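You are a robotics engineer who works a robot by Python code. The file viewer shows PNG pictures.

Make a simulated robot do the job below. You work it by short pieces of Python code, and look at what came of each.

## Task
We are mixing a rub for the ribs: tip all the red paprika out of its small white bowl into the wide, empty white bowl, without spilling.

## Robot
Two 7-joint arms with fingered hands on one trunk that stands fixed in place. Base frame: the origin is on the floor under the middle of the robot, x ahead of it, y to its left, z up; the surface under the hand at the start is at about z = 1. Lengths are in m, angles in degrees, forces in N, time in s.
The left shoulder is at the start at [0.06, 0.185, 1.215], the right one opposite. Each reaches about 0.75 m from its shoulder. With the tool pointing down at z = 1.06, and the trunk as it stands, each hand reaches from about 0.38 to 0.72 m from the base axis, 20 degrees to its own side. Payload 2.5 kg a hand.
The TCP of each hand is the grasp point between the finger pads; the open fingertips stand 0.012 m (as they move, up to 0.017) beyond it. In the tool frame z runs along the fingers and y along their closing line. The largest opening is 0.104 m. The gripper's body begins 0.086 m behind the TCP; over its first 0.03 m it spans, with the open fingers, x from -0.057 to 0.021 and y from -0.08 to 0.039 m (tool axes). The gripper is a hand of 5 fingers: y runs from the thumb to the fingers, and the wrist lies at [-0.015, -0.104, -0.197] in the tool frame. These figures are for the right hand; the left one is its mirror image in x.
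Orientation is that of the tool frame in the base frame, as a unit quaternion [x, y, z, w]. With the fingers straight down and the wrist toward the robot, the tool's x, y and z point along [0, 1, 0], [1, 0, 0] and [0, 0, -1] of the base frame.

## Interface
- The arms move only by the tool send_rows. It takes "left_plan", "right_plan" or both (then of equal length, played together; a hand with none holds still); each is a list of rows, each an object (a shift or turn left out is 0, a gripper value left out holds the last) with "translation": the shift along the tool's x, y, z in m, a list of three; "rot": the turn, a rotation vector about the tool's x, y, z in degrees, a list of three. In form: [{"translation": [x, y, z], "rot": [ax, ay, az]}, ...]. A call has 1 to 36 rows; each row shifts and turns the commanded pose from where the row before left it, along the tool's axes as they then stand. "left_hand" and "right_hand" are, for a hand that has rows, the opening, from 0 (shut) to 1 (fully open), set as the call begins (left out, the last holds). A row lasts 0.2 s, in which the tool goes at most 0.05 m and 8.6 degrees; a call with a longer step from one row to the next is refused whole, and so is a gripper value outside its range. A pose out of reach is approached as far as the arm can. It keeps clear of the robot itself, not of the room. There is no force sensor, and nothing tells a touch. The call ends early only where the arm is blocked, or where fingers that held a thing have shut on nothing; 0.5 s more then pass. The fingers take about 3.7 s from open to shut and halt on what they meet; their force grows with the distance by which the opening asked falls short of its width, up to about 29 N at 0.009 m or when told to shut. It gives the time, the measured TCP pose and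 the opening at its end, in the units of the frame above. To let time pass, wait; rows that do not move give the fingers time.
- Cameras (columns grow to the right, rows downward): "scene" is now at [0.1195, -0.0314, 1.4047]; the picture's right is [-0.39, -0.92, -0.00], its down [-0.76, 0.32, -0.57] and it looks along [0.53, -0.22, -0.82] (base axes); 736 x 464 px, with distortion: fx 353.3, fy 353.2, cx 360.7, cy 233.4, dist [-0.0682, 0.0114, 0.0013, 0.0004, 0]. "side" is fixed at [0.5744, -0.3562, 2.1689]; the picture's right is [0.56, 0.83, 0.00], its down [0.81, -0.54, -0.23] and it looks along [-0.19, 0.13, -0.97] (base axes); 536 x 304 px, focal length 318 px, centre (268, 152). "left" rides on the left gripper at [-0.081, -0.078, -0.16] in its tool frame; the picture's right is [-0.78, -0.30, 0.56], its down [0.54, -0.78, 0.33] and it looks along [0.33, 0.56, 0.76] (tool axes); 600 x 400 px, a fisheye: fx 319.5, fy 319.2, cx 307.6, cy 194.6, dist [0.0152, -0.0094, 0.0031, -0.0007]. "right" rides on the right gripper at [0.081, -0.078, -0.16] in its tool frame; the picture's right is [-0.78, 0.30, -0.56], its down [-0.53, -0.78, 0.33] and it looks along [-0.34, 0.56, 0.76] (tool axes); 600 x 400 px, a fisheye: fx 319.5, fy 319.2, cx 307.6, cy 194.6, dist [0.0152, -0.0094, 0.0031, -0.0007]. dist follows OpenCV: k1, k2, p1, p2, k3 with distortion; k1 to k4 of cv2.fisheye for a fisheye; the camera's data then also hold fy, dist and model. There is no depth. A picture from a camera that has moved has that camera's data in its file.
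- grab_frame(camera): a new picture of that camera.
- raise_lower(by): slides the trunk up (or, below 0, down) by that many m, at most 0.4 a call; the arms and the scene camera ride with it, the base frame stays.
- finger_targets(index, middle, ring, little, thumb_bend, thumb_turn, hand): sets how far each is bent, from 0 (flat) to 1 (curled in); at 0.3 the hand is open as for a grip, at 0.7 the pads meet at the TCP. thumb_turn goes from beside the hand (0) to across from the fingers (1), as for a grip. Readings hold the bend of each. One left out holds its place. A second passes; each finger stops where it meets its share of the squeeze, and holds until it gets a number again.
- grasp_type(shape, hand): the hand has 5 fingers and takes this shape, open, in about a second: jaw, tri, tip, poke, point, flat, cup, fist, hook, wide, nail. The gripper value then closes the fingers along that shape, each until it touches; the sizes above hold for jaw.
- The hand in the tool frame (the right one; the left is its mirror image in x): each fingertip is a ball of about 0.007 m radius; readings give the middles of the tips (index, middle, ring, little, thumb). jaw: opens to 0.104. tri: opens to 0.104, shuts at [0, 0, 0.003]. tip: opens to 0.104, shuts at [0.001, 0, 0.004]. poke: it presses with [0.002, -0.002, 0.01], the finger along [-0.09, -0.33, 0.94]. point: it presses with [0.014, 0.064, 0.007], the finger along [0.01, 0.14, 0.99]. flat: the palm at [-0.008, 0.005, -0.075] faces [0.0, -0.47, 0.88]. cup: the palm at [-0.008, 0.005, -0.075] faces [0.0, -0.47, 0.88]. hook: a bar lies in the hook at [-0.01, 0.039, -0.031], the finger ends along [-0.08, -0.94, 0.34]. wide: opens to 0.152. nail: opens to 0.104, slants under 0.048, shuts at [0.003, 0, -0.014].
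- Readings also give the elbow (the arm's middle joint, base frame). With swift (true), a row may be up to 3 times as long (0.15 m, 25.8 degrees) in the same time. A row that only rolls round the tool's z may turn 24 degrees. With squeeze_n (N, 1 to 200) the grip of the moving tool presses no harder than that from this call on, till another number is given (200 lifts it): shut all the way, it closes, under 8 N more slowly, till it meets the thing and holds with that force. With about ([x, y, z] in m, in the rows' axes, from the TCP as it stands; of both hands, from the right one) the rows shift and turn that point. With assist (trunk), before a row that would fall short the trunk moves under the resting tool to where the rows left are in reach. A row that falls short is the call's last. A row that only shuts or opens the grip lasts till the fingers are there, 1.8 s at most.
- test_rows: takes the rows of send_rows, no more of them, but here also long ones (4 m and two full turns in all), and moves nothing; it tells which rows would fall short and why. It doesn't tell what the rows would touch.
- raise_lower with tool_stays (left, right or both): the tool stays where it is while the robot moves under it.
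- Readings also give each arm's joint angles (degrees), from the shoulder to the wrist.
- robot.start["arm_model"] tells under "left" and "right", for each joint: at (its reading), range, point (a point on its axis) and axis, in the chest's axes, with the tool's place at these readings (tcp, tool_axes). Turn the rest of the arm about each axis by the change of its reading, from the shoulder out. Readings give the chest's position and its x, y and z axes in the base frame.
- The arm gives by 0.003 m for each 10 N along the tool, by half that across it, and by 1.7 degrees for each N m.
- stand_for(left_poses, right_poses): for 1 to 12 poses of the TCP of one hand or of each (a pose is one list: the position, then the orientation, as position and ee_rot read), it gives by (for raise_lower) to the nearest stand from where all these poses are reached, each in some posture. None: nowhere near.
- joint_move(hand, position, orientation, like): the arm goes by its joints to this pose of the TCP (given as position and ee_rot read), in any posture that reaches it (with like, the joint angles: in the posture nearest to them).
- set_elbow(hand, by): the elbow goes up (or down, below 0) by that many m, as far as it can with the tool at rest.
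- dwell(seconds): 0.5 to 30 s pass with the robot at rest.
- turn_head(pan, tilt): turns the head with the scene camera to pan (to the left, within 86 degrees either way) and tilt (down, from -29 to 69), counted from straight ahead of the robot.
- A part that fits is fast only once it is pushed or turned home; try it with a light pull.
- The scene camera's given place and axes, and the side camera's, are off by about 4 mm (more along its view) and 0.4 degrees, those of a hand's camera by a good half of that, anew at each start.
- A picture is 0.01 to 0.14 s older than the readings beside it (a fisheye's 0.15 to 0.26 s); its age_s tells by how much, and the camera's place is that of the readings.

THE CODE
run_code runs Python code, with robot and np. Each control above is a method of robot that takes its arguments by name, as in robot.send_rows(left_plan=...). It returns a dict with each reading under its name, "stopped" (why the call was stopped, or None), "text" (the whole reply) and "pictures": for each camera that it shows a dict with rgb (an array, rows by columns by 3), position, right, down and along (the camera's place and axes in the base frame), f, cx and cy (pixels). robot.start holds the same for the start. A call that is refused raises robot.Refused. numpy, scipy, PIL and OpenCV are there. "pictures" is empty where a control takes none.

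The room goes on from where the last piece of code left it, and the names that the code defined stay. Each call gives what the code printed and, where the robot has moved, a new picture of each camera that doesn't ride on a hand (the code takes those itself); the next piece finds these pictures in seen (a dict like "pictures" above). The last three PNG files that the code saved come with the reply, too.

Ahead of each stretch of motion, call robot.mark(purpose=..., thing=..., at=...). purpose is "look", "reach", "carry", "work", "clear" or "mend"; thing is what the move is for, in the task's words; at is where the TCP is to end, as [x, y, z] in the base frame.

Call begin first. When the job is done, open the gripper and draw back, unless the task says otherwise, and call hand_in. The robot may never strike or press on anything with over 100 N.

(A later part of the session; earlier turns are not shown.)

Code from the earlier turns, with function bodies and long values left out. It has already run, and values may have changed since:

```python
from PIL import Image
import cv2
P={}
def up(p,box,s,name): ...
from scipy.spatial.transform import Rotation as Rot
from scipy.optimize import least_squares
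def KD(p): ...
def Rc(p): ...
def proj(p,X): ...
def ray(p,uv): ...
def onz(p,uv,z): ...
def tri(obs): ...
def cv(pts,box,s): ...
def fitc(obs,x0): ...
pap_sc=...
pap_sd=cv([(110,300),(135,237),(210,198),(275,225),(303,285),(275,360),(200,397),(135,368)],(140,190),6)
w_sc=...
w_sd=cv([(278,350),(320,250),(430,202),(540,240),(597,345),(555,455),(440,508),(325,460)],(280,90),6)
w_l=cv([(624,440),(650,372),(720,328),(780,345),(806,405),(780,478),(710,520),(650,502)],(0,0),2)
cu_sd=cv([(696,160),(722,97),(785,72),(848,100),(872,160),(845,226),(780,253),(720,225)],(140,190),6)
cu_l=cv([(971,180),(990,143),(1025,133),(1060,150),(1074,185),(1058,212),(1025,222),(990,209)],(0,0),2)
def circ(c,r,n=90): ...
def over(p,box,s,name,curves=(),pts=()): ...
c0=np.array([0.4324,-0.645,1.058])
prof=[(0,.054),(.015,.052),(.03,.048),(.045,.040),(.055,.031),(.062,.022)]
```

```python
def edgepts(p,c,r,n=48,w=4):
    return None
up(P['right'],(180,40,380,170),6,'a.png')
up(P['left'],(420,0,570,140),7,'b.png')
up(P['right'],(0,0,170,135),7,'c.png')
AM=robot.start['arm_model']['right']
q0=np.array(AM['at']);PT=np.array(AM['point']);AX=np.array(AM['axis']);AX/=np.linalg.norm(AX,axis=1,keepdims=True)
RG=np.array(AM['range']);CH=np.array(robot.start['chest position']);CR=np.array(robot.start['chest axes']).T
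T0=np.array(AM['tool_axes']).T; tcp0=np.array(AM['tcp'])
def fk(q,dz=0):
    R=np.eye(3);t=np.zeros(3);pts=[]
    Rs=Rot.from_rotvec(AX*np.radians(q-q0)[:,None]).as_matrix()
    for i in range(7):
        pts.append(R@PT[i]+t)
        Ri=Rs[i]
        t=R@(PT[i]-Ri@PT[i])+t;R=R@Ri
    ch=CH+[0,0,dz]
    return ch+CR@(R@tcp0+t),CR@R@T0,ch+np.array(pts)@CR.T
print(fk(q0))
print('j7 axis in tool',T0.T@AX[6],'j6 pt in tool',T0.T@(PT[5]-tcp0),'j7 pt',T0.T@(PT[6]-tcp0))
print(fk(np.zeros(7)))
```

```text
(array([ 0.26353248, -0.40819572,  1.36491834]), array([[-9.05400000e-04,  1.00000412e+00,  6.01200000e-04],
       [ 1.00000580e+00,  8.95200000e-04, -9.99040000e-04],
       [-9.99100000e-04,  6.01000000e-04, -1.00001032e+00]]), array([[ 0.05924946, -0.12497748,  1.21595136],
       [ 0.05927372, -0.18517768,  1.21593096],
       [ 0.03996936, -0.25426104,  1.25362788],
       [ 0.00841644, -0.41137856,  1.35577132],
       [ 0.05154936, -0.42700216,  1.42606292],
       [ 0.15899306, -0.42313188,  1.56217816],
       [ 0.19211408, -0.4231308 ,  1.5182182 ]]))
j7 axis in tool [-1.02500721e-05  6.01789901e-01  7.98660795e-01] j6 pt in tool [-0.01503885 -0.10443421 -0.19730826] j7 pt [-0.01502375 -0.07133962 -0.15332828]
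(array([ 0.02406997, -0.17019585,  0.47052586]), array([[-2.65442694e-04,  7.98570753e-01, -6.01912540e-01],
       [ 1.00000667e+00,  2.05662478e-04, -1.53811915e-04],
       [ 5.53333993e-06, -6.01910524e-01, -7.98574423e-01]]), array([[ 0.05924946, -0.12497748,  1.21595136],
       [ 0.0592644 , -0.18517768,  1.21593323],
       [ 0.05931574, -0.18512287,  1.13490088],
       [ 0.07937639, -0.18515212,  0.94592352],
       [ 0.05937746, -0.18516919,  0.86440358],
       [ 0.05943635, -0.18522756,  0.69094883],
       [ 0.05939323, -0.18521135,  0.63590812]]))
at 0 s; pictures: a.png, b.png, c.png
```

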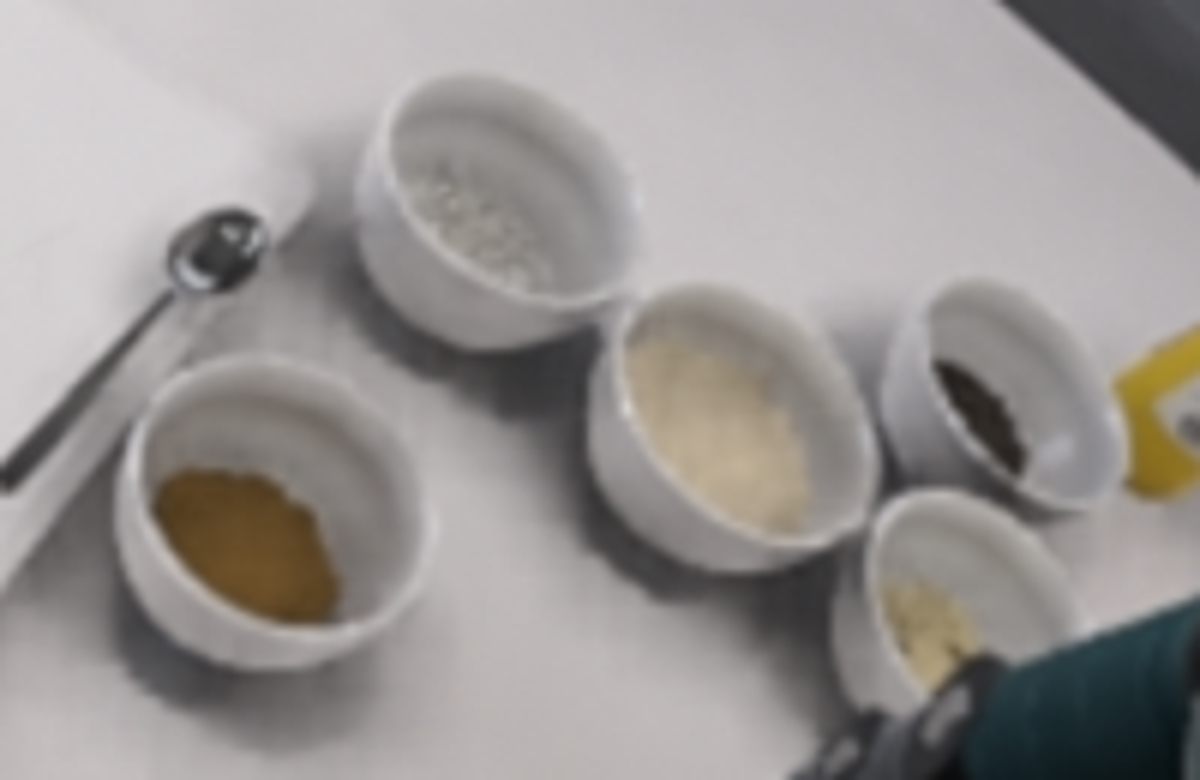

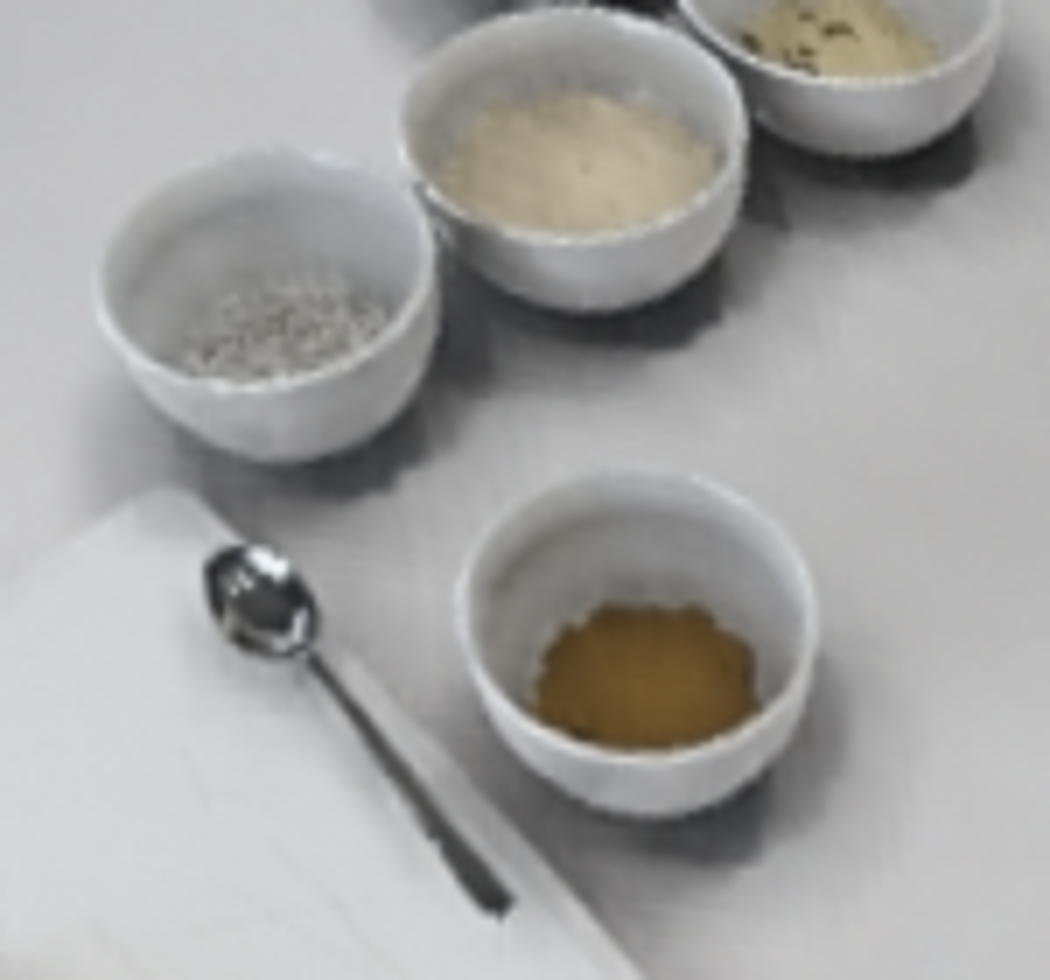

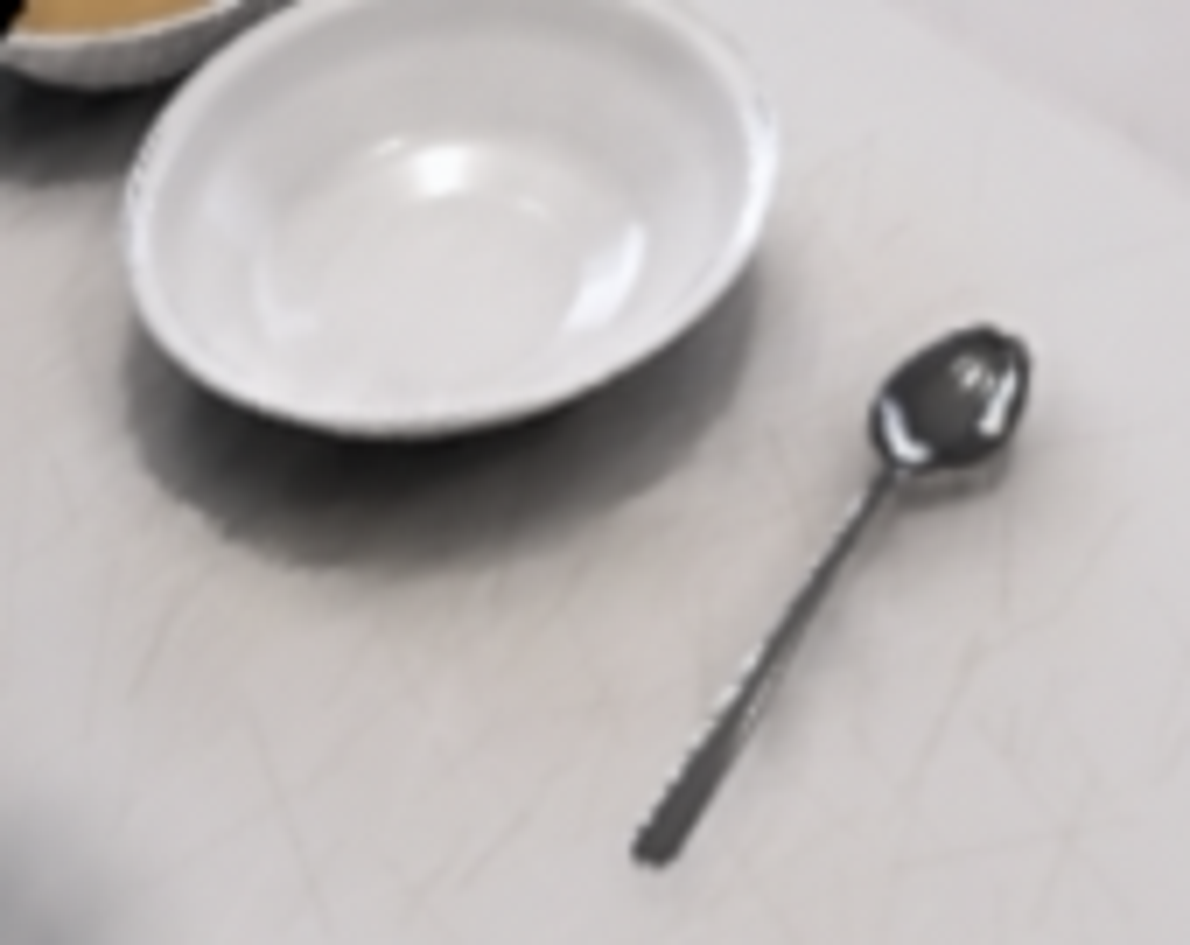

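```python
circs={
'pap':([.432,-.645,1.06,.054],{'scene':cv([(250,250),(300,175),(420,153),(600,190),(760,270),(860,360),(888,430),(850,495),(720,522),(560,505),(400,435),(290,340)],(560,65),10),'side':pap_sd,'right':cv([(370,235),(310,262),(270,320),(257,390),(265,460),(285,515),(430,248)],(280,200),7)}),
'wide':([.519,.044,1.06,.094],{'scene':w_sc,'side':w_sd,'left':w_l,'right':cv([(122,225),(160,115),(250,25),(700,10),(765,100),(775,190),(710,315),(580,400),(400,437),(250,405),(155,325)],(0,0),7)}),
'cum':([.555,-.33,1.06,.05],{'side':cu_sd,'left':cv([(455,600),(500,515),(625,465),(750,510),(820,620),(775,725),(655,770),(520,720)],(420,0),7),'right':cv([(125,480),(160,385),(255,352),(370,400),(435,520),(400,605),(300,640),(180,585)],(180,40),6),'scene':cv([(201,295),(225,258),(285,245),(350,262),(384,303),(360,338),(295,355),(230,335)],(330,0),3)}),
'salt':([.69,-.33,1.07,.055],{'side':cv([(858,430),(885,358),(955,325),(1025,355),(1057,430),(1028,505),(958,537),(887,503)],(140,190),6),'left':cv([(95,290),(150,195),(280,147),(395,175),(440,255),(385,345),(250,395),(140,370)],(420,0),7),'right':cv([(378,130),(410,85),(470,70),(570,110),(640,215),(620,290),(550,308),(440,245)],(180,40),6),'scene':cv([(76,148),(105,113),(165,102),(225,115),(248,148),(220,178),(160,189),(100,177)],(330,0),3)}),
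}
pts={'s1':([.423,-.132,1.016],{'scene':cv([(45,630)],(330,0),3),'side':cv([(88,393)],(280,90),6),'right':cv([(650,865)],(0,0),7),'left':cv([(938,421)],(0,0),2)}),
's2':([.528,-.256,1.016],{'scene':cv([(186,425)],(330,0),3),'side':cv([(860,47)],(140,190),6),'left':cv([(503,912)],(420,0),7),'right':cv([(0,488)],(180,40),6)}),
's2n':([.6,-.256,1.016],{'scene':cv([(127,309)],(330,0),3),'side':cv([(950,195)],(140,190),6),'left':cv([(307,650)],(420,0),7),'right':cv([(180,288)],(180,40),6)})}
cams=['scene','side','left','right'];sig={'scene':(.004,.4),'side':(.005,.4),'left':(.0025,.25),'right':(.0025,.25)}
def adj(p,d):
    q=dict(p);R=Rot.from_rotvec(np.radians(Rc(p).T@d[3:])).as_matrix()
    q['position']=p['position']+Rc(p).T@d[:3]
    for k in ['right','down','along']: q[k]=R@p[k]
    return q
def unpack(x):
    D={c:x[6*i:6*i+6] for i,c in enumerate(cams)};k=24;C={};X={}
    for n in circs: C[n]=x[k:k+4];k+=4
    for n in pts: X[n]=x[k:k+3];k+=3
    return D,C,X
def resb(x):
    D,C,X=unpack(x);out=[];Q={c:adj(P[c],D[c]) for c in cams}
    for c in cams: out+=list(D[c][:3]/sig[c][0])+list(D[c][3:]/sig[c][1])
    for n,(i0,ob) in circs.items():
        for c,uv in ob.items():
            Y=onz(Q[c],uv,C[n][2]);dist=np.linalg.norm(C[n][:3]-Q[c]['position'])
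            out+=list((np.hypot(*(Y[:,:2]-C[n][:2]).T)-C[n][3])/dist*330/0.8)
    for n,(i0,ob) in pts.items():
        for c,uv in ob.items(): out+=list((proj(Q[c],X[n])[0]-uv[0])/0.6)
    return np.array(out)
x0=np.r_[np.zeros(24),np.concatenate([v[0] for v in circs.values()]),np.concatenate([v[0] for v in pts.values()])]
rb=least_squares(resb,x0,x_scale='jac');DC,C,X=unpack(rb.x)
np.set_printoptions(precision=4,suppress=True,linewidth=160)
print(np.std(rb.fun));print(DC);print(C);print(X)
print(np.sqrt(np.diag(np.linalg.inv(rb.jac.T@rb.jac)))[24:32])
Q={c:adj(P[c],DC[c]) for c in cams}
for z in [0.99,1.0,1.01]:
    print(z,'scene',np.round(onz(Q['scene'],cv([(440,866),(700,752),(1215,525)],(330,0),3),z),4)[:,0].tolist(),'side',np.round(onz(Q['side'],cv([(0,872),(550,522)],(0,0),3),z),4)[:,0].tolist())
```

```text
0.6466941009375251
{'scene': array([-0.0022, -0.0047, -0.0007, -0.2214, -0.2728, -0.2956]), 'side': array([ 0.0011,  0.0007, -0.0025, -0.2099,  0.1785, -0.0242]), 'left': array([ 0.0015,  0.0002, -0.0006, -0.0225,  0.0258,  0.1892]), 'right': array([-0.0018,  0.0008,  0.0002, -0.1551,  0.1978, -0.2554])}
{'pap': array([ 0.4409, -0.6444,  1.0569,  0.0533]), 'wide': array([0.525 , 0.0476, 1.0606, 0.0951]), 'cum': array([ 0.5588, -0.3317,  1.0552,  0.051 ]), 'salt': array([ 0.7343, -0.3334,  1.0593,  0.0556])}
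{'s1': array([ 0.4244, -0.1307,  1.0094]), 's2': array([ 0.5304, -0.2561,  1.0104]), 's2n': array([ 0.6307, -0.2621,  1.021 ])}
[0.0029 0.0041 0.0048 0.0006 0.0032 0.0029 0.0046 0.0008]
0.99 scene [0.2511, 0.2522, 0.2525] side [0.2452, 0.2462]
1.0 scene [0.248, 0.2491, 0.2494] side [0.248, 0.249]
1.01 scene [0.245, 0.246, 0.2464] side [0.2508, 0.2518]
at 0 s; pictures: none, as the robot has not moved
```

```python
PAP=np.array([0.441,-0.6444,1.058]);RB=0.0533
WIDE=np.array([0.524,0.047,1.061]);RW=0.095
def Rg(psi,al):
    p,a=np.radians([psi,al]);z=np.array([np.cos(a)*np.cos(p),np.cos(a)*np.sin(p),-np.sin(a)]);y=np.array([np.sin(p),-np.cos(p),0])
    return np.c_[np.cross(y,z),y,z]
def rows_from(poses):
    out=[]
    for (p0,R0),(p1,R1) in zip(poses[:-1],poses[1:]):
        out.append({'translation':(R0.T@(p1-p0)).tolist(),'rot':np.degrees(Rot.from_matrix(R0.T@R1).as_rotvec()).tolist()})
    return out
def pose(r): return np.array(r['right_position']),Rot.from_quat(r['right_ee_rot']).as_matrix()
cur=pose(robot.start)
def pourpose(B,psi,al,beta,th,lip):
    # B: rim centre in tool frame
    R0=Rg(psi,al);a=np.radians(psi+beta);d=np.array([np.cos(a),np.sin(a),0]);s=np.cross([0,0,1],d)
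    L=B+R0.T@d*RB
    R=Rot.from_rotvec(s*np.radians(th)).as_matrix()@R0
    return lip-R@L,R
al=35
Rgr=Rg(-15,al);pg=PAP+[0.005,0,-0.015];B=Rgr.T@(PAP-pg)
pre=(pg-Rgr[:,2]*0.09,Rgr)
path=[cur,pre,(pg,Rgr),(pg+[0,0,.09],Rgr)]+[pourpose(B,55,al,35,th,WIDE+[0,-.02,h]) for th,h in [(0,.09),(45,.08),(90,.04),(130,.03)]]
r=robot.test_rows(right_plan=rows_from(path));print(r)
```

```text
{'stopped': None, 'text': "right hand would fall short: row 7 (row 7: the arm would meet the robot's body; short by 0.013 m and 15.0 degrees; another posture of the arm reaches the last pose; with assist the robot looks for a place from which the rows are in reach)\nright fingertips at the last pose, as now bent (base frame): [[0.576, 0.069, 1.158], [0.571, 0.063, 1.173], [0.564, 0.061, 1.189], [0.548, 0.072, 1.204], [0.478, 0.025, 1.112]]", 'right hand would fall short': "row 7 (row 7: the arm would meet the robot's body; short by 0.013 m and 15.0 degrees; another posture of the arm reaches the last pose; with assist the robot looks for a place from which the rows are in reach)", 'right fingertips at the last pose, as now bent (base frame)': [[0.576, 0.069, 1.158], [0.571, 0.063, 1.173], [0.564, 0.061, 1.189], [0.548, 0.072, 1.204], [0.478, 0.025, 1.112]], 'pictures': {}}
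at 0 s; pictures: scene, side
```

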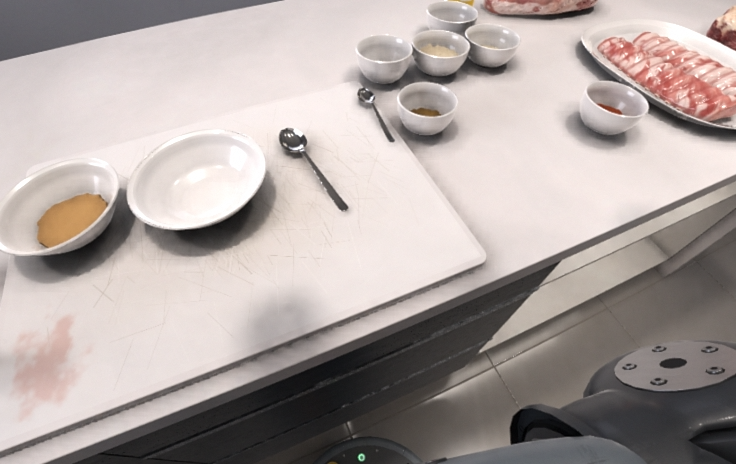

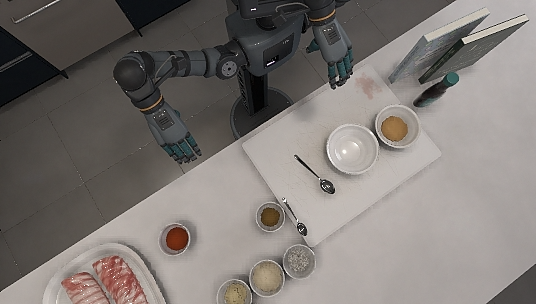

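```python
def jac(q):
    p,R,pts=fk(q);J=np.zeros((6,7));Rr=np.eye(3)
    Rs=Rot.from_rotvec(AX*np.radians(q-q0)[:,None]).as_matrix()
    for i in range(7):
        a=CR@Rr@AX[i];J[:3,i]=np.cross(a,p-pts[i]);J[3:,i]=a*0.2;Rr=Rr@Rs[i]
    return p,R,pts,J
OFF=cur[0]-fk(q0)[0]
def ik(q,p,R,it=12,k=0.02):
    q=q.copy();mid=RG.mean(1);half=(RG[:,1]-RG[:,0])/2
    for i in range(it):
        pp,RR,pts,J=jac(q);e=np.r_[p-OFF-pp,0.2*Rot.from_matrix(R@RR.T).as_rotvec()]
        Ji=J.T@np.linalg.inv(J@J.T+1e-5*np.eye(6))
        dq=Ji@e+(np.eye(7)-Ji@J)@(-k*((q-mid)/half)**3)*(i<it-3)
        q=np.clip(q+np.degrees(dq),RG[:,0],RG[:,1])
    return q,np.linalg.norm(e)
def interp(a,b,n):
    rv=Rot.from_matrix(a[1].T@b[1]).as_rotvec()
    return [(a[0]+(b[0]-a[0])*t,a[1]@Rot.from_rotvec(rv*t).as_matrix()) for t in np.arange(1,n+1)/n]
CAM=np.array([.081,-.078,-.16]);WR=np.array([-.015,-.104,-.197])
def sim(path,q,n=8,show=True):
    for a,b in zip(path[:-1],path[1:]):
        for p,R in interp(a,b,n): q,e=ik(q,p,R)
        pts=fk(q)[2]
        if show: print(np.round(q),'err %.3f'%e,'elb',np.round(pts[3],2),'wr',np.round(pts[5],2),'cam',np.round(b[0]+b[1]@CAM,3))
    return q
sim(path,q0)
for psi,beta in [(40,35),(70,35),(55,50),(70,50),(40,50),(80,45),(60,60)]:
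    pp=path[:4]+[pourpose(B,psi,al,beta,th,WIDE+[0,-.02,h]) for th,h in [(0,.09),(45,.08),(90,.04),(110,.03),(120,.03),(135,.03)]]
    print(psi,beta,robot.test_rows(right_plan=rows_from(pp))['text'].split('\n')[0])
    q=sim(pp[:4],q0,show=False);sim([pp[3],pp[4],pp[6],pp[-1]],q)
```

```text
[ 94. 111. -97. 108.  29. -58. 141.] err 0.000 elb [-0.02 -0.44  1.21] wr [ 0.23 -0.48  1.2 ] cam [ 0.313 -0.528  1.253]
[  85.   94. -100.   89.   24.  -50.  155.] err 0.000 elb [ 0.06 -0.46  1.21] wr [ 0.3  -0.5   1.15] cam [ 0.384 -0.547  1.201]
[ 85.  96. -81.  91.  35. -60. 135.] err 0.000 elb [ 0.05 -0.46  1.22] wr [ 0.3  -0.5   1.24] cam [ 0.384 -0.547  1.291]
[ 81.  39. -75. 121.  31. -77. 136.] err 0.000 elb [ 0.28 -0.34  1.19] wr [ 0.34 -0.1   1.24] cam [ 0.413 -0.046  1.294]
[  99.   18.  -83.  107.   38. -104.  105.] err 0.000 elb [ 0.32 -0.25  1.26] wr [0.34 0.   1.29] cam [0.413 0.076 1.294]
[ 106.   -7. -103.   86.   36. -113.   81.] err 0.000 elb [ 0.32 -0.13  1.28] wr [0.34 0.12 1.23] cam [0.413 0.17  1.174]
[  95.  -23. -116.   64.   19. -114.   48.] err 0.018 elb [ 0.3  -0.06  1.23] wr [0.35 0.17 1.14] cam [0.413 0.184 1.055]
40 35 right hand would fall short: row 7, 8, 9 (row 7: the arm would meet the robot's body; short by 0.018 m and 18.0 degrees; no clear posture reaches the last pose from here; it does with the tool turned by [11.0, 1.0, 28.0] degrees about the base axes; with assist the robot looks for a place from which the rows are in reach)
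[  82.   28.  -76.  122.   25. -101.  149.] err 0.000 elb [ 0.3  -0.3   1.18] wr [ 0.31 -0.05  1.24] cam [ 0.398 -0.015  1.294]
[ 109.  -19. -111.   66.   49. -115.   85.] err 0.001 elb [ 0.3  -0.08  1.29] wr [0.37 0.16 1.23] cam [0.454 0.194 1.174]
[  79.  -23. -101.   36.   -9. -115.   28.] err 0.153 elb [ 0.29 -0.06  1.17] wr [0.44 0.14 1.11] cam [0.457 0.203 1.042]
70 35 every row is in reach
[ 82.  45. -75. 113.  44. -54. 118.] err 0.000 elb [ 0.26 -0.36  1.19] wr [ 0.38 -0.14  1.24] cam [ 0.436 -0.072  1.294]
[ 105.    4. -102.  101.   28. -104.   78.] err 0.000 elb [ 0.32 -0.18  1.28] wr [0.32 0.07 1.23] cam [0.38  0.137 1.174]
[  99.  -16. -119.   86.   13. -112.   51.] err 0.000 elb [ 0.31 -0.09  1.25] wr [0.31 0.13 1.12] cam [0.377 0.146 1.042]
55 50 every row is in reach
[ 81.  38. -74. 117.  31. -75. 135.] err 0.000 elb [ 0.28 -0.34  1.19] wr [ 0.35 -0.1   1.24] cam [ 0.427 -0.044  1.294]
[  99.    3. -105.  104.    9. -111.   85.] err 0.000 elb [ 0.33 -0.18  1.25] wr [0.31 0.06 1.18] cam [0.379 0.136 1.145]
[  91.   -8. -119.   93.  -13. -112.   50.] err 0.000 elb [ 0.32 -0.13  1.21] wr [0.3  0.09 1.09] cam [0.382 0.126 1.021]
70 50 every row is in reach
[ 82.  43. -75. 109.  44. -53. 117.] err 0.000 elb [ 0.27 -0.35  1.19] wr [ 0.39 -0.13  1.24] cam [ 0.449 -0.067  1.294]
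[  93.   17. -100.  115.   -3.  -96.   78.] err 0.000 elb [ 0.32 -0.24  1.22] wr [0.31 0.01 1.18] cam [0.355 0.095 1.145]
[  82.    8. -111.  107.  -34.  -97.   43.] err 0.000 elb [ 0.33 -0.2   1.17] wr [0.29 0.03 1.09] cam [0.361 0.085 1.021]
40 50 right hand would fall short: row 8, 9 (row 8: the arm would meet the robot's body; short by 0.008 m and 9.0 degrees; another posture of the arm reaches the last pose; with assist the robot looks for a place from which the rows are in reach)
[ 81.  28. -76. 119.  25. -98. 147.] err 0.000 elb [ 0.3  -0.3   1.18] wr [ 0.33 -0.05  1.24] cam [ 0.412 -0.017  1.294]
[ 108.  -11. -115.   89.   32. -115.   97.] err 0.005 elb [ 0.31 -0.11  1.29] wr [0.33 0.12 1.18] cam [0.412 0.17  1.145]
[  96.  -23. -127.   74.   12. -115.   57.] err 0.004 elb [ 0.3  -0.06  1.23] wr [0.33 0.15 1.09] cam [0.412 0.159 1.021]
80 45 every row is in reach
[ 84.  44. -77. 102.  60. -42.  98.] err 0.000 elb [ 0.27 -0.36  1.2 ] wr [ 0.42 -0.16  1.24] cam [ 0.463 -0.081  1.294]
[ 93.  21. -97. 117.   2. -88.  73.] err 0.000 elb [ 0.32 -0.26  1.23] wr [ 0.31 -0.01  1.2 ] cam [0.35  0.08  1.155]
[  83.   10. -109.  110.  -31.  -94.   41.] err 0.000 elb [ 0.33 -0.22  1.18] wr [0.29 0.03 1.1 ] cam [0.352 0.076 1.028]
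60 60 every row is in reach
[ 81.  39. -74. 113.  34. -67. 129.] err 0.000 elb [ 0.28 -0.34  1.19] wr [ 0.37 -0.11  1.24] cam [ 0.442 -0.049  1.294]
[  88.   16. -103.  114.  -17.  -98.   83.] err 0.000 elb [ 0.32 -0.24  1.2 ] wr [0.31 0.01 1.15] cam [0.358 0.097 1.126]
[  75.   14. -108.  106.  -50.  -88.   48.] err 0.000 elb [ 0.32 -0.23  1.14] wr [0.3  0.01 1.06] cam [0.371 0.075 1.007]
at 0 s; pictures: scene, side
```

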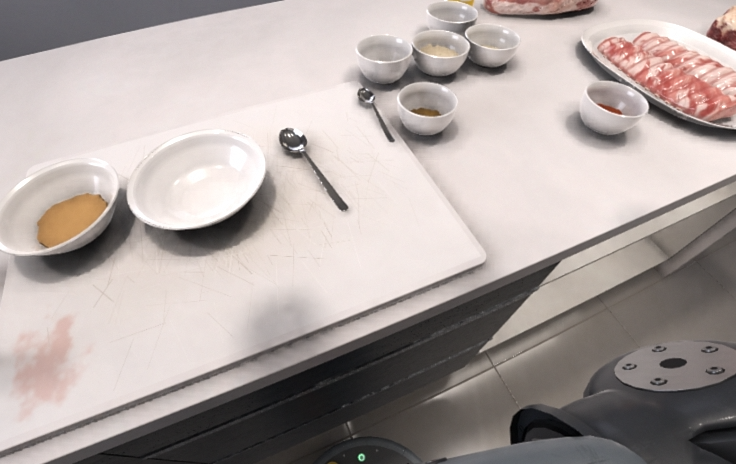

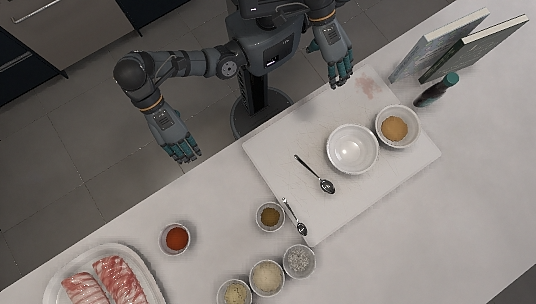

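```python
sug_sd=cv([(570,210),(610,120),(700,85),(800,120),(845,220),(810,310),(715,350),(615,310)],(280,90),6)
sug_sc=cv([(0,410),(90,320),(230,250),(360,230),(440,262),(477,340),(440,440),(340,540),(200,607),(80,622),(0,598)],(0,100),4)
SUG=fitc([(Q['scene'],sug_sc),(Q['side'],sug_sd)],[.55,.2,1.07,.08])[0];print('sugar',SUG)
al=30
Rgr=Rg(-15,al);fw=np.array([np.cos(np.radians(-15)),np.sin(np.radians(-15)),0]);pg=PAP+fw*0.003+[0,0,-0.014];B=Rgr.T@(PAP-pg)
pre=(pg-Rgr[:,2]*0.09,Rgr)
base=[cur,pre,(pg,Rgr),(pg+[0,0,.09],Rgr)]
qb=sim(base,q0)
for p0,p1,beta in [(70,100,25),(70,110,25),(70,100,15),(70,115,15),(80,80,25),(70,95,35)]:
    pp=base+[pourpose(B,p0+(p1-p0)*th/135,al,beta,th,WIDE+[0.005,-.015,h]) for th,h in [(0,.085),(45,.055),(90,.025),(110,.025),(120,.025),(135,.03),(145,.04)]]
    print(p0,p1,beta,robot.test_rows(right_plan=rows_from(pp))['text'].split('\n')[0])
    sim([pp[3],pp[4],pp[5],pp[6],pp[8],pp[9]],qb)
```

```text
sugar [0.5487 0.2345 1.0641 0.0842]
[ 108.  116. -109.  110.   21.  -56.  143.] err 0.000 elb [-0.03 -0.44  1.18] wr [ 0.22 -0.47  1.18] cam [ 0.294 -0.524  1.239]
[  98.   95. -115.   91.   16.  -49.  163.] err 0.000 elb [ 0.05 -0.46  1.21] wr [ 0.29 -0.49  1.13] cam [ 0.369 -0.544  1.194]
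[ 94.  98. -92.  94.  30. -56. 142.] err 0.000 elb [ 0.04 -0.46  1.21] wr [ 0.29 -0.49  1.22] cam [ 0.369 -0.544  1.284]
70 100 25 every row is in reach
[ 85.  48. -83. 115.  37. -46. 129.] err 0.000 elb [ 0.25 -0.37  1.2 ] wr [ 0.37 -0.15  1.22] cam [ 0.428 -0.084  1.282]
[ 98.  32. -85. 106.  48. -71.  88.] err 0.000 elb [ 0.3  -0.31  1.25] wr [ 0.38 -0.07  1.29] cam [0.416 0.024 1.288]
[104.  13. -96. 103.  34. -88.  66.] err 0.000 elb [ 0.32 -0.22  1.28] wr [0.34 0.03 1.26] cam [0.371 0.109 1.192]
[ 103.    2. -105.  104.   19.  -97.   52.] err 0.000 elb [ 0.32 -0.17  1.27] wr [0.3  0.07 1.2 ] cam [0.345 0.119 1.11 ]
[  96.   -1. -107.  104.    5. -102.   40.] err 0.000 elb [ 0.33 -0.16  1.24] wr [0.29 0.08 1.16] cam [0.34  0.109 1.07 ]
70 110 25 every row is in reach
[ 85.  48. -83. 115.  37. -46. 129.] err 0.000 elb [ 0.25 -0.37  1.2 ] wr [ 0.37 -0.15  1.22] cam [ 0.428 -0.084  1.282]
[ 98.  33. -85. 105.  50. -67.  84.] err 0.000 elb [ 0.29 -0.32  1.25] wr [ 0.39 -0.08  1.29] cam [0.417 0.017 1.288]
[102.  17. -94. 107.  32. -81.  62.] err 0.000 elb [ 0.32 -0.25  1.27] wr [0.34 0.01 1.26] cam [0.363 0.09  1.192]
[ 100.   10. -103.  111.   12.  -90.   48.] err 0.000 elb [ 0.33 -0.21  1.26] wr [0.3  0.04 1.2 ] cam [0.333 0.09  1.11 ]
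[  92.    9. -104.  113.   -4.  -93.   34.] err 0.000 elb [ 0.33 -0.21  1.22] wr [0.29 0.04 1.16] cam [0.329 0.075 1.07 ]
70 100 15 every row is in reach
[ 85.  49. -83. 118.  36. -48. 131.] err 0.000 elb [ 0.25 -0.38  1.2 ] wr [ 0.36 -0.15  1.22] cam [ 0.419 -0.084  1.282]
[101.  30. -85. 102.  57. -76.  86.] err 0.000 elb [ 0.3  -0.3   1.27] wr [ 0.39 -0.06  1.31] cam [0.429 0.031 1.301]
[109.   4. -97.  89.  50. -92.  63.] err 0.000 elb [ 0.32 -0.18  1.3 ] wr [0.37 0.07 1.28] cam [0.397 0.138 1.211]
[ 108.  -11. -107.   84.   40. -101.   50.] err 0.000 elb [ 0.31 -0.11  1.29] wr [0.33 0.13 1.22] cam [0.37  0.163 1.126]
[ 104.  -16. -110.   84.   29. -106.   41.] err 0.000 elb [ 0.31 -0.09  1.27] wr [0.31 0.15 1.18] cam [0.36  0.157 1.083]
70 115 15 every row is in reach
[ 85.  49. -83. 118.  36. -48. 131.] err 0.000 elb [ 0.25 -0.38  1.2 ] wr [ 0.36 -0.15  1.22] cam [ 0.419 -0.084  1.282]
[101.  31. -85. 101.  60. -70.  80.] err 0.000 elb [ 0.3  -0.31  1.26] wr [ 0.4  -0.08  1.31] cam [0.429 0.022 1.301]
[107.  10. -95.  96.  47. -85.  57.] err 0.000 elb [ 0.32 -0.21  1.29] wr [0.36 0.04 1.28] cam [0.381 0.113 1.211]
[ 107.   -1. -105.  100.   31.  -94.   47.] err 0.000 elb [ 0.32 -0.16  1.29] wr [0.31 0.08 1.22] cam [0.344 0.122 1.126]
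[ 103.   -3. -108.  103.   18. -100.   39.] err 0.000 elb [ 0.32 -0.15  1.27] wr [0.29 0.09 1.18] cam [0.334 0.109 1.083]
80 80 25 every row is in reach
[ 88.  49. -87. 107.  55. -31. 109.] err 0.000 elb [ 0.25 -0.37  1.21] wr [ 0.41 -0.17  1.22] cam [ 0.449 -0.1    1.282]
[ 99.  32. -86. 106.  49. -70.  88.] err 0.000 elb [ 0.29 -0.31  1.26] wr [ 0.38 -0.07  1.29] cam [0.416 0.024 1.288]
[106.   6. -98.  97.  38. -96.  72.] err 0.000 elb [ 0.32 -0.19  1.29] wr [0.34 0.06 1.26] cam [0.387 0.135 1.192]
[ 105.  -12. -108.   85.   31. -105.   56.] err 0.000 elb [ 0.31 -0.11  1.28] wr [0.32 0.13 1.2 ] cam [0.378 0.169 1.11 ]
[  99.  -18. -111.   79.   20. -109.   43.] err 0.000 elb [ 0.31 -0.08  1.25] wr [0.32 0.16 1.16] cam [0.378 0.169 1.07 ]
70 95 35 every row is in reach
[ 85.  47. -83. 113.  38. -45. 128.] err 0.000 elb [ 0.26 -0.37  1.2 ] wr [ 0.38 -0.14  1.22] cam [ 0.437 -0.082  1.282]
[ 94.  34. -84. 110.  38. -67.  91.] err 0.000 elb [ 0.29 -0.32  1.23] wr [ 0.37 -0.08  1.27] cam [0.406 0.017 1.273]
[ 96.  19. -94. 112.  17. -84.  68.] err 0.000 elb [ 0.32 -0.26  1.24] wr [ 0.33 -0.    1.22] cam [0.357 0.086 1.172]
[  91.   12. -101.  113.   -3.  -91.   49.] err 0.000 elb [ 0.33 -0.22  1.22] wr [0.3  0.03 1.17] cam [0.337 0.089 1.093]
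[  82.   12. -100.  113.  -19.  -90.   32.] err 0.000 elb [ 0.32 -0.22  1.17] wr [0.29 0.03 1.14] cam [0.337 0.076 1.056]
at 0 s; pictures: scene, side
```

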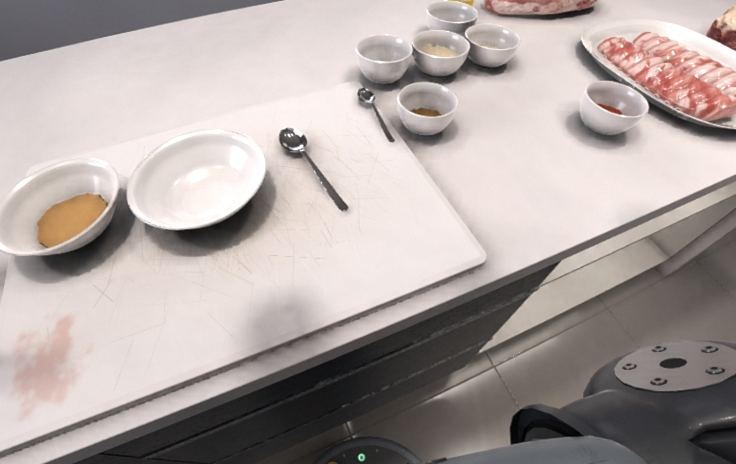

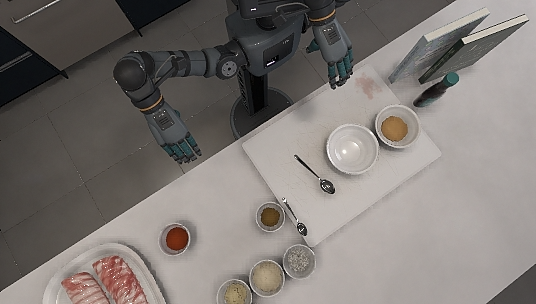

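```python
PSG=-8
Rgr=Rg(PSG,al);fw=np.array([np.cos(np.radians(PSG)),np.sin(np.radians(PSG)),0]);pg=PAP+fw*0.003+[0,0,-0.014];B=Rgr.T@(PAP-pg)
pre=(pg-Rgr[:,2]*0.075+[0,0,0.005],Rgr)
base=[cur,pre,(pg,Rgr),(pg+[0,0,.09],Rgr)]
sim(base,q0)
pp=base+[pourpose(B,70+35*th/135,al,25,th,WIDE+[0.005,-.015,h]) for th,h in [(0,.085),(45,.055),(90,.025),(110,.025),(120,.025),(135,.03),(145,.04)]]
t1=robot.test_rows(right_plan=rows_from(pp))['text'].split('\n')[0]
def ease(n,a=0.25):
    t=(np.arange(n)+.5)/n;v=np.minimum(1,np.minimum(t,1-t)/a);v=np.sin(v*np.pi/2);s=np.cumsum(v);return s/s[-1]
def line(a,b,n):
    rv=Rot.from_matrix(a[1].T@b[1]).as_rotvec()
    return [a]+[(a[0]+(b[0]-a[0])*t,a[1]@Rot.from_rotvec(rv*t).as_matrix()) for t in ease(n)]
def stat(rows): return max(np.linalg.norm(r['translation']) for r in rows),max(np.linalg.norm(r['rot']) for r in rows)
def rep(r):
    for k in ['stopped','t','right_position','right_ee_rot','right_grip_width','right_shape','right_bend','right_fingertips','right_joint angles','right_elbow','chest position']: print(k,r.get(k))
rows=rows_from(line(cur,pre,18));t2=robot.test_rows(right_plan=rows)['text'].split('\n')[0];print(t1,t2,stat(rows))
if t1==t2=='every row is in reach' and stat(rows)[1]<8.6:
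    robot.mark(purpose='reach',thing='small white bowl of red paprika',at=pg.tolist())
    r=robot.grasp_type(shape='wide',hand='right')
    r=robot.send_rows(right_plan=rows,right_hand=1.0);print(r['text'])
    cmd=pre
    h1=robot.grab_frame(camera='right')['pictures']['right']
    over(adj(h1,DC['right']),(0,0,600,400),2,'a.png',[circ(PAP-[0,0,h],rr-.0007) for h,rr in prof[:1]])
```

```text
[ 105.  115. -107.  104.   26.  -43.  136.] err 0.000 elb [-0.03 -0.44  1.18] wr [ 0.21 -0.5   1.17] cam [ 0.293 -0.545  1.237]
[ 101.   99. -117.   89.   16.  -38.  157.] err 0.000 elb [ 0.04 -0.45  1.2 ] wr [ 0.28 -0.51  1.13] cam [ 0.358 -0.554  1.194]
[ 96. 101. -93.  92.  35. -47. 133.] err 0.000 elb [ 0.03 -0.45  1.21] wr [ 0.28 -0.51  1.22] cam [ 0.358 -0.554  1.284]
every row is in reach every row is in reach (np.float64(0.025265940118492303), np.float64(7.513774069672125))
t: 5.5
left_position: [0.3252, -0.0171, 1.412]
left_ee_rot: [0.707, 0.708, -0.001, -0.001]
left_grip_width: 0.1037
left_shape: jaw
left_bend: [0.3, 0.3, 0.3, 0.3, 0.3, 0.97]
left_fingertips: [[-0.0059, 0.0581, 0.0027], [0.011, 0.059, 0.0042], [0.0284, 0.0602, -0.0006], [0.043, 0.0575, -0.0198], [0.0009, -0.0594, 0.002]]
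left_joint angles: [152.8, 8.4, -80.6, 66.3, -70.5, 111.4, -116.1]
left_elbow: [0.1777, 0.2058, 1.4569]
right_position: [0.3793, -0.6338, 1.0876]
right_ee_rot: [0.864, -0.062, 0.498, 0.036]
right_grip_width: 0.1519
right_shape: wide
right_bend: [0.14, 0.16, 0.13, 0.0, 0.0, 1.0]
right_fingertips: [[0.0058, 0.082, -0.0142], [-0.0109, 0.0827, -0.0132], [-0.0284, 0.0833, -0.0173], [-0.0462, 0.0787, -0.0385], [-0.0008, -0.0831, -0.0145]]
right_joint angles: [106.3, 115.5, -107.5, 104.1, 26.3, -44.0, 135.8]
right_elbow: [-0.0357, -0.4378, 1.1782]
right joints allow a turn about the tool's z of: [130.0, -130.0]
trunk travel left (down, up): [-0.77, 0.08]
chest position: [0.0013, -0.0032, 1.216]
chest axes: [[1.0, 0.0, -0.0018], [0.0, 1.0, 0.0025], [0.0018, -0.0025, 1.0]]
head pan, tilt: [-23.1, 55.1]
at 6 s; pictures: scene, side, a.png
```

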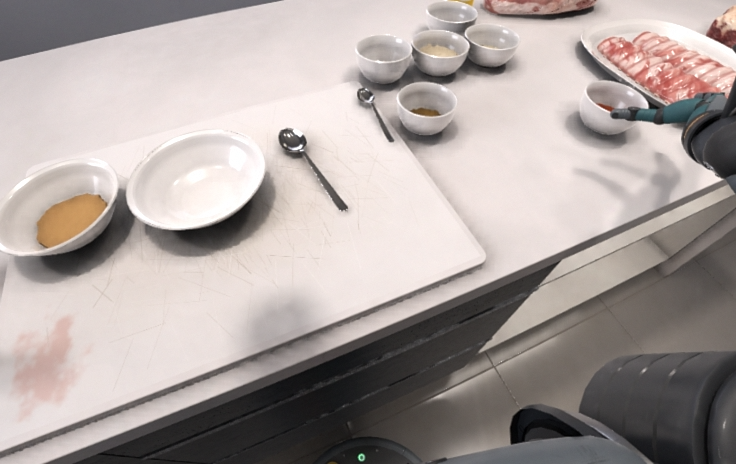

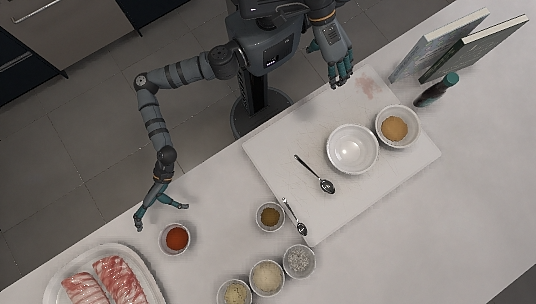

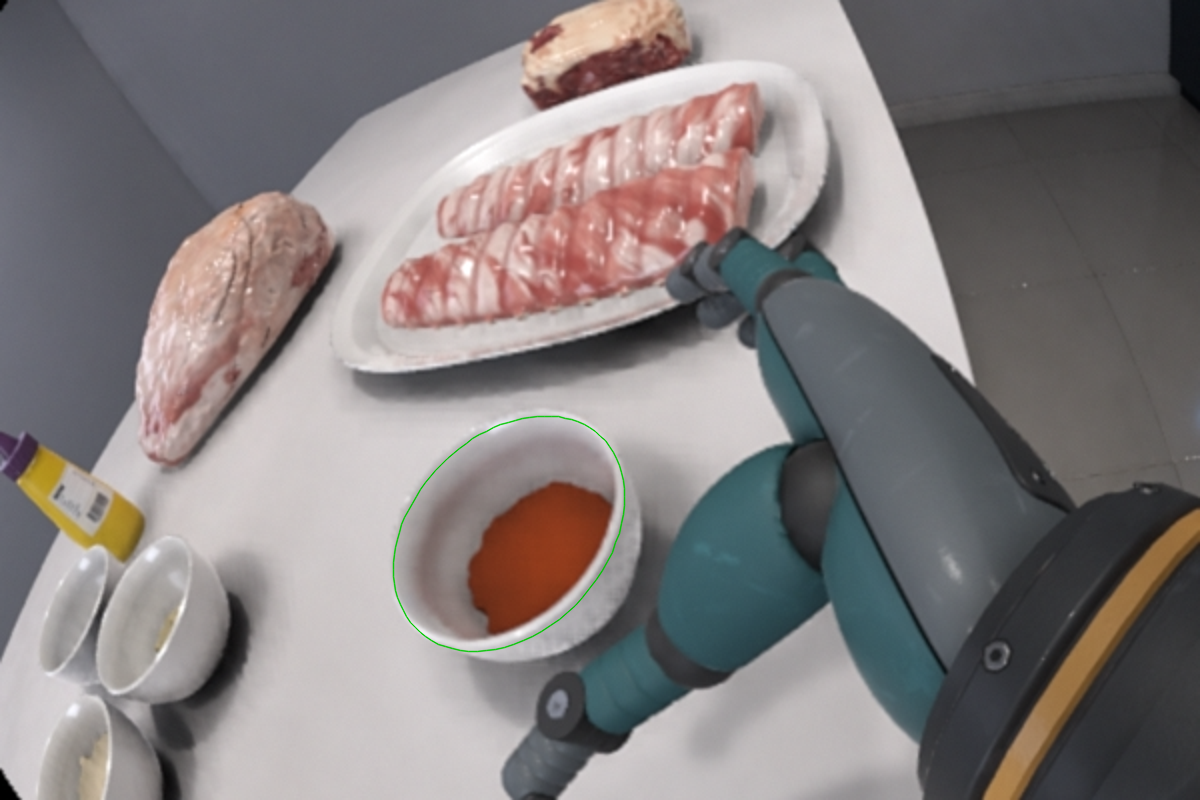

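```python
def grab(c,n=4):
    fr=[robot.grab_frame(camera=c)['pictures'][c] for i in range(n)]
    p=dict(fr[-1]); p['rgb']=np.mean([f['rgb'] for f in fr],axis=0).astype(np.uint8); return p
h1=grab('right')
def enh(p,lo=110,hi=235):
    q=dict(p);q['rgb']=np.clip((p['rgb'].astype(float)-lo)/(hi-lo)*255,0,255).astype(np.uint8);return q
over(enh(adj(h1,DC['right'])),(180,190,340,350),7,'a.png',[circ(PAP,RB)])
s1=grab('scene');tp=pose(r);tips=tp[0]+np.array(r['right_fingertips'])@tp[1].T
over(adj(s1,DC['scene']),(560,50,736,190),6,'b.png',[circ(PAP,RB)],tips)
s2=grab('side');over(adj(s2,DC['side']),(110,160,220,270),8,'c.png',[circ(PAP,RB)],tips)
```

```text
at 6 s; pictures: a.png, b.png, c.png
```

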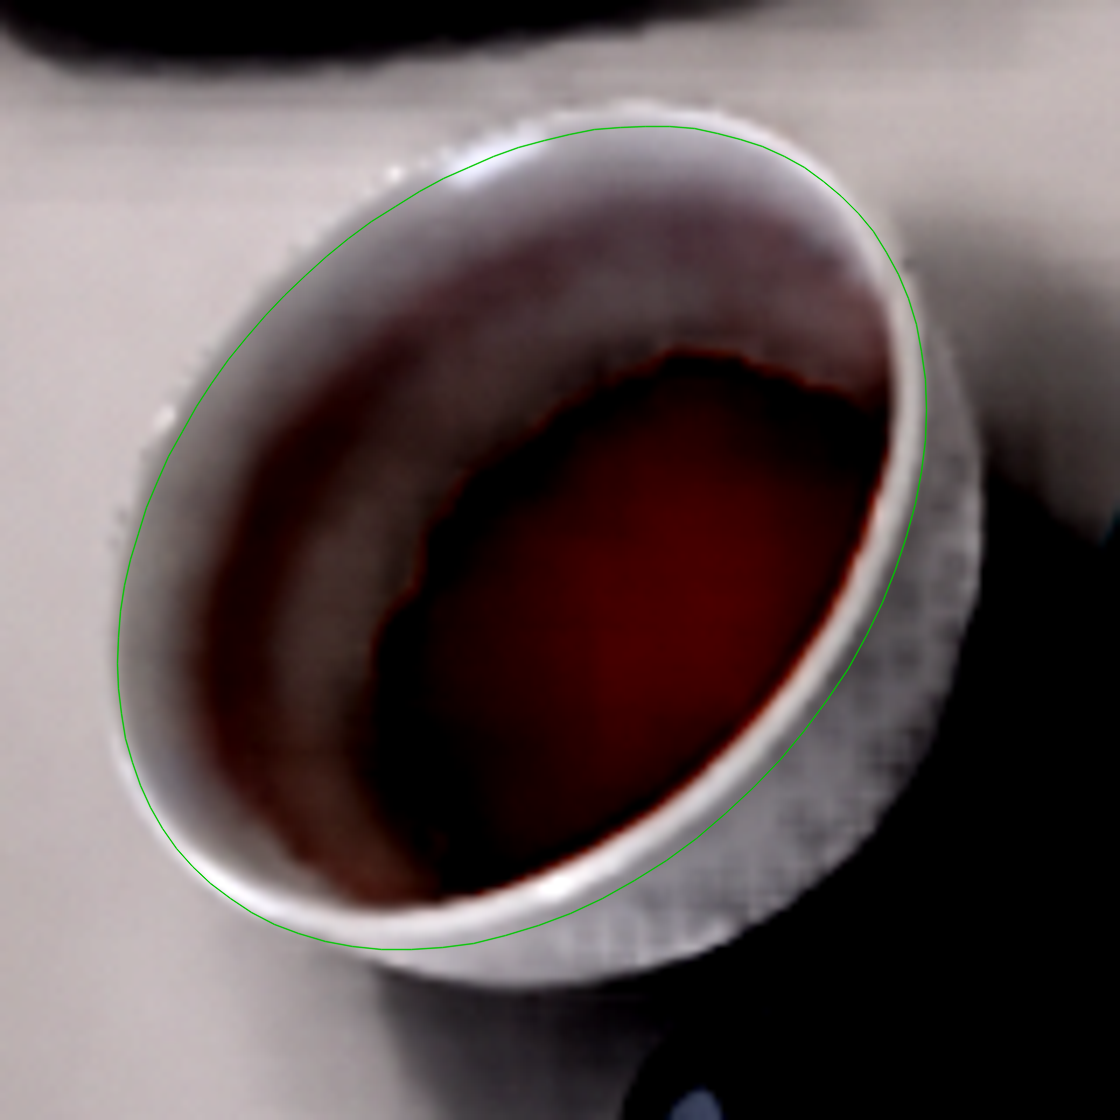

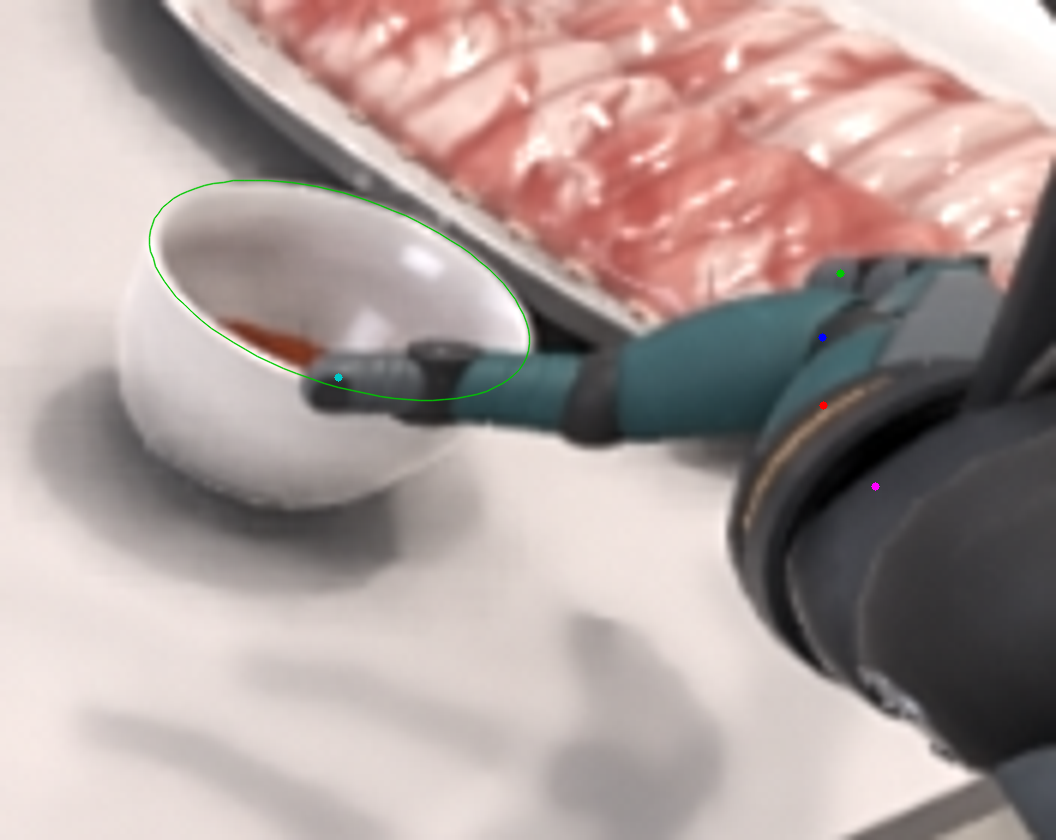

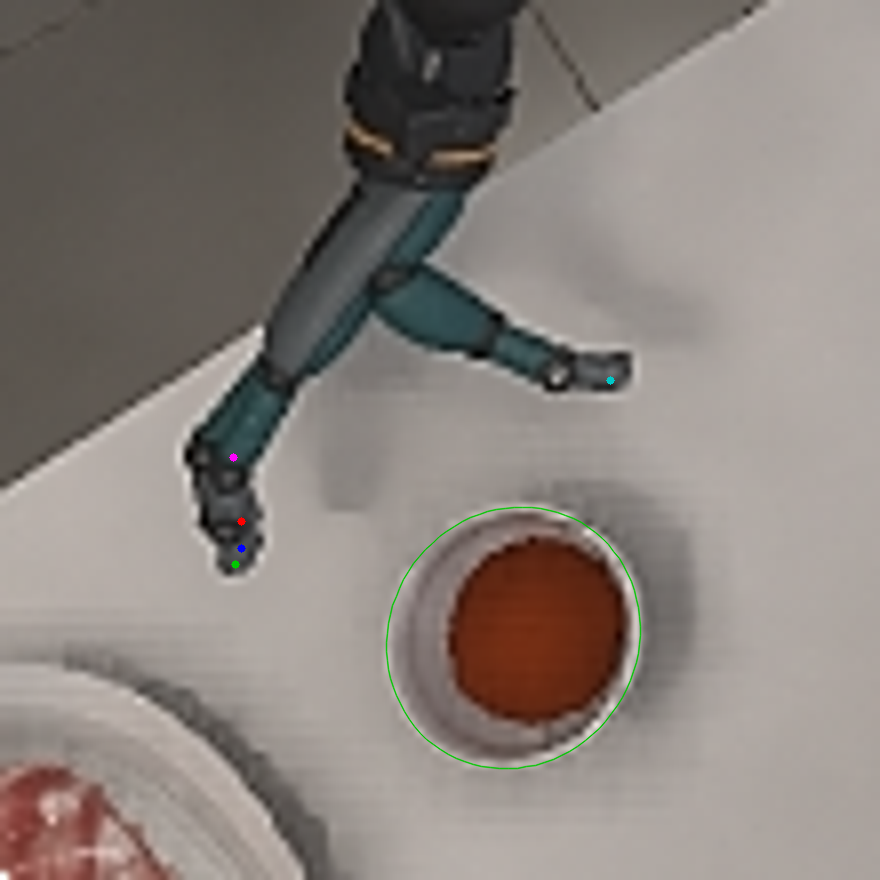

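```python
pap_h=cv([(112,660),(135,480),(230,335),(380,190),(520,125),(640,101),(770,130),(880,225),(925,400),(895,540),(830,670),(720,800),(570,900),(400,945),(250,925),(140,810)],(180,190),7)
ob=[(adj(h1,DC['right']),pap_h)]+[(Q[c],uv) for c,uv in circs['pap'][1].items()]
f=fitc(ob,[.44,-.645,1.06,.053]);print(f)
print(fitc([(h1,pap_h),(Q['side'],pap_sd)],[.44,-.645,1.06,.053])[0])
assert np.linalg.norm(f[0][:3]-PAP)<0.006
PAP=f[0][:3].copy();RB=f[0][3]
pg=PAP+fw*0.005;pg[2]=1.044
rows=rows_from(line(cmd,(pg,Rgr),8))
r=robot.send_rows(right_plan=rows);rep(r);cmd=(pg,Rgr)
h2=grab('right');over(adj(h2,DC['right']),(100,80,500,400),3,'a.png',[circ(PAP,RB)])
s1=grab('scene');over(adj(s1,DC['scene']),(530,50,736,190),5,'b.png')
s2=grab('side');over(adj(s2,DC['side']),(110,170,230,280),8,'c.png')
```

```text
(array([ 0.4419, -0.6454,  1.057 ,  0.0541]), array([ 0.4,  2.5,  1.5,  2.5,  2.3,  2.8,  1.7,  0.5, -0.8, -1.9, -2.3, -2.2, -1.8, -0.8,  1.5,  1.3, -0.4, -0.1, -0.2, -0.9, -1.1, -0.6,  0.2,  0.6,  0. ,
        0.6,  0.2, -0.4, -0.2,  0. ,  0.5,  0.3,  0.4, -0.5, -0.6, -0.7, -0.5, -0.1,  0.1,  0.1,  0. ,  0.2, -1.4]))
[ 0.4403 -0.6449  1.0617  0.0539]
stopped None
t 7.4
right_position [0.4446, -0.6452, 1.0461]
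right_ee_rot [0.864, -0.063, 0.498, 0.035]
right_grip_width 0.1519
right_shape wide
right_bend [0.14, 0.16, 0.13, 0.0, 0.0, 1.0]
right_fingertips [[0.0058, 0.082, -0.0142], [-0.0109, 0.0827, -0.0132], [-0.0284, 0.0833, -0.0173], [-0.0462, 0.0787, -0.0385], [-0.0008, -0.0831, -0.0145]]
right_joint angles [107.9, 98.8, -122.1, 88.8, 16.9, -38.9, 155.2]
right_elbow [0.037, -0.4522, 1.1972]
chest position [0.002, -0.0046, 1.2157]
at 7 s; pictures: scene, side, a.png, b.png, c.png
```

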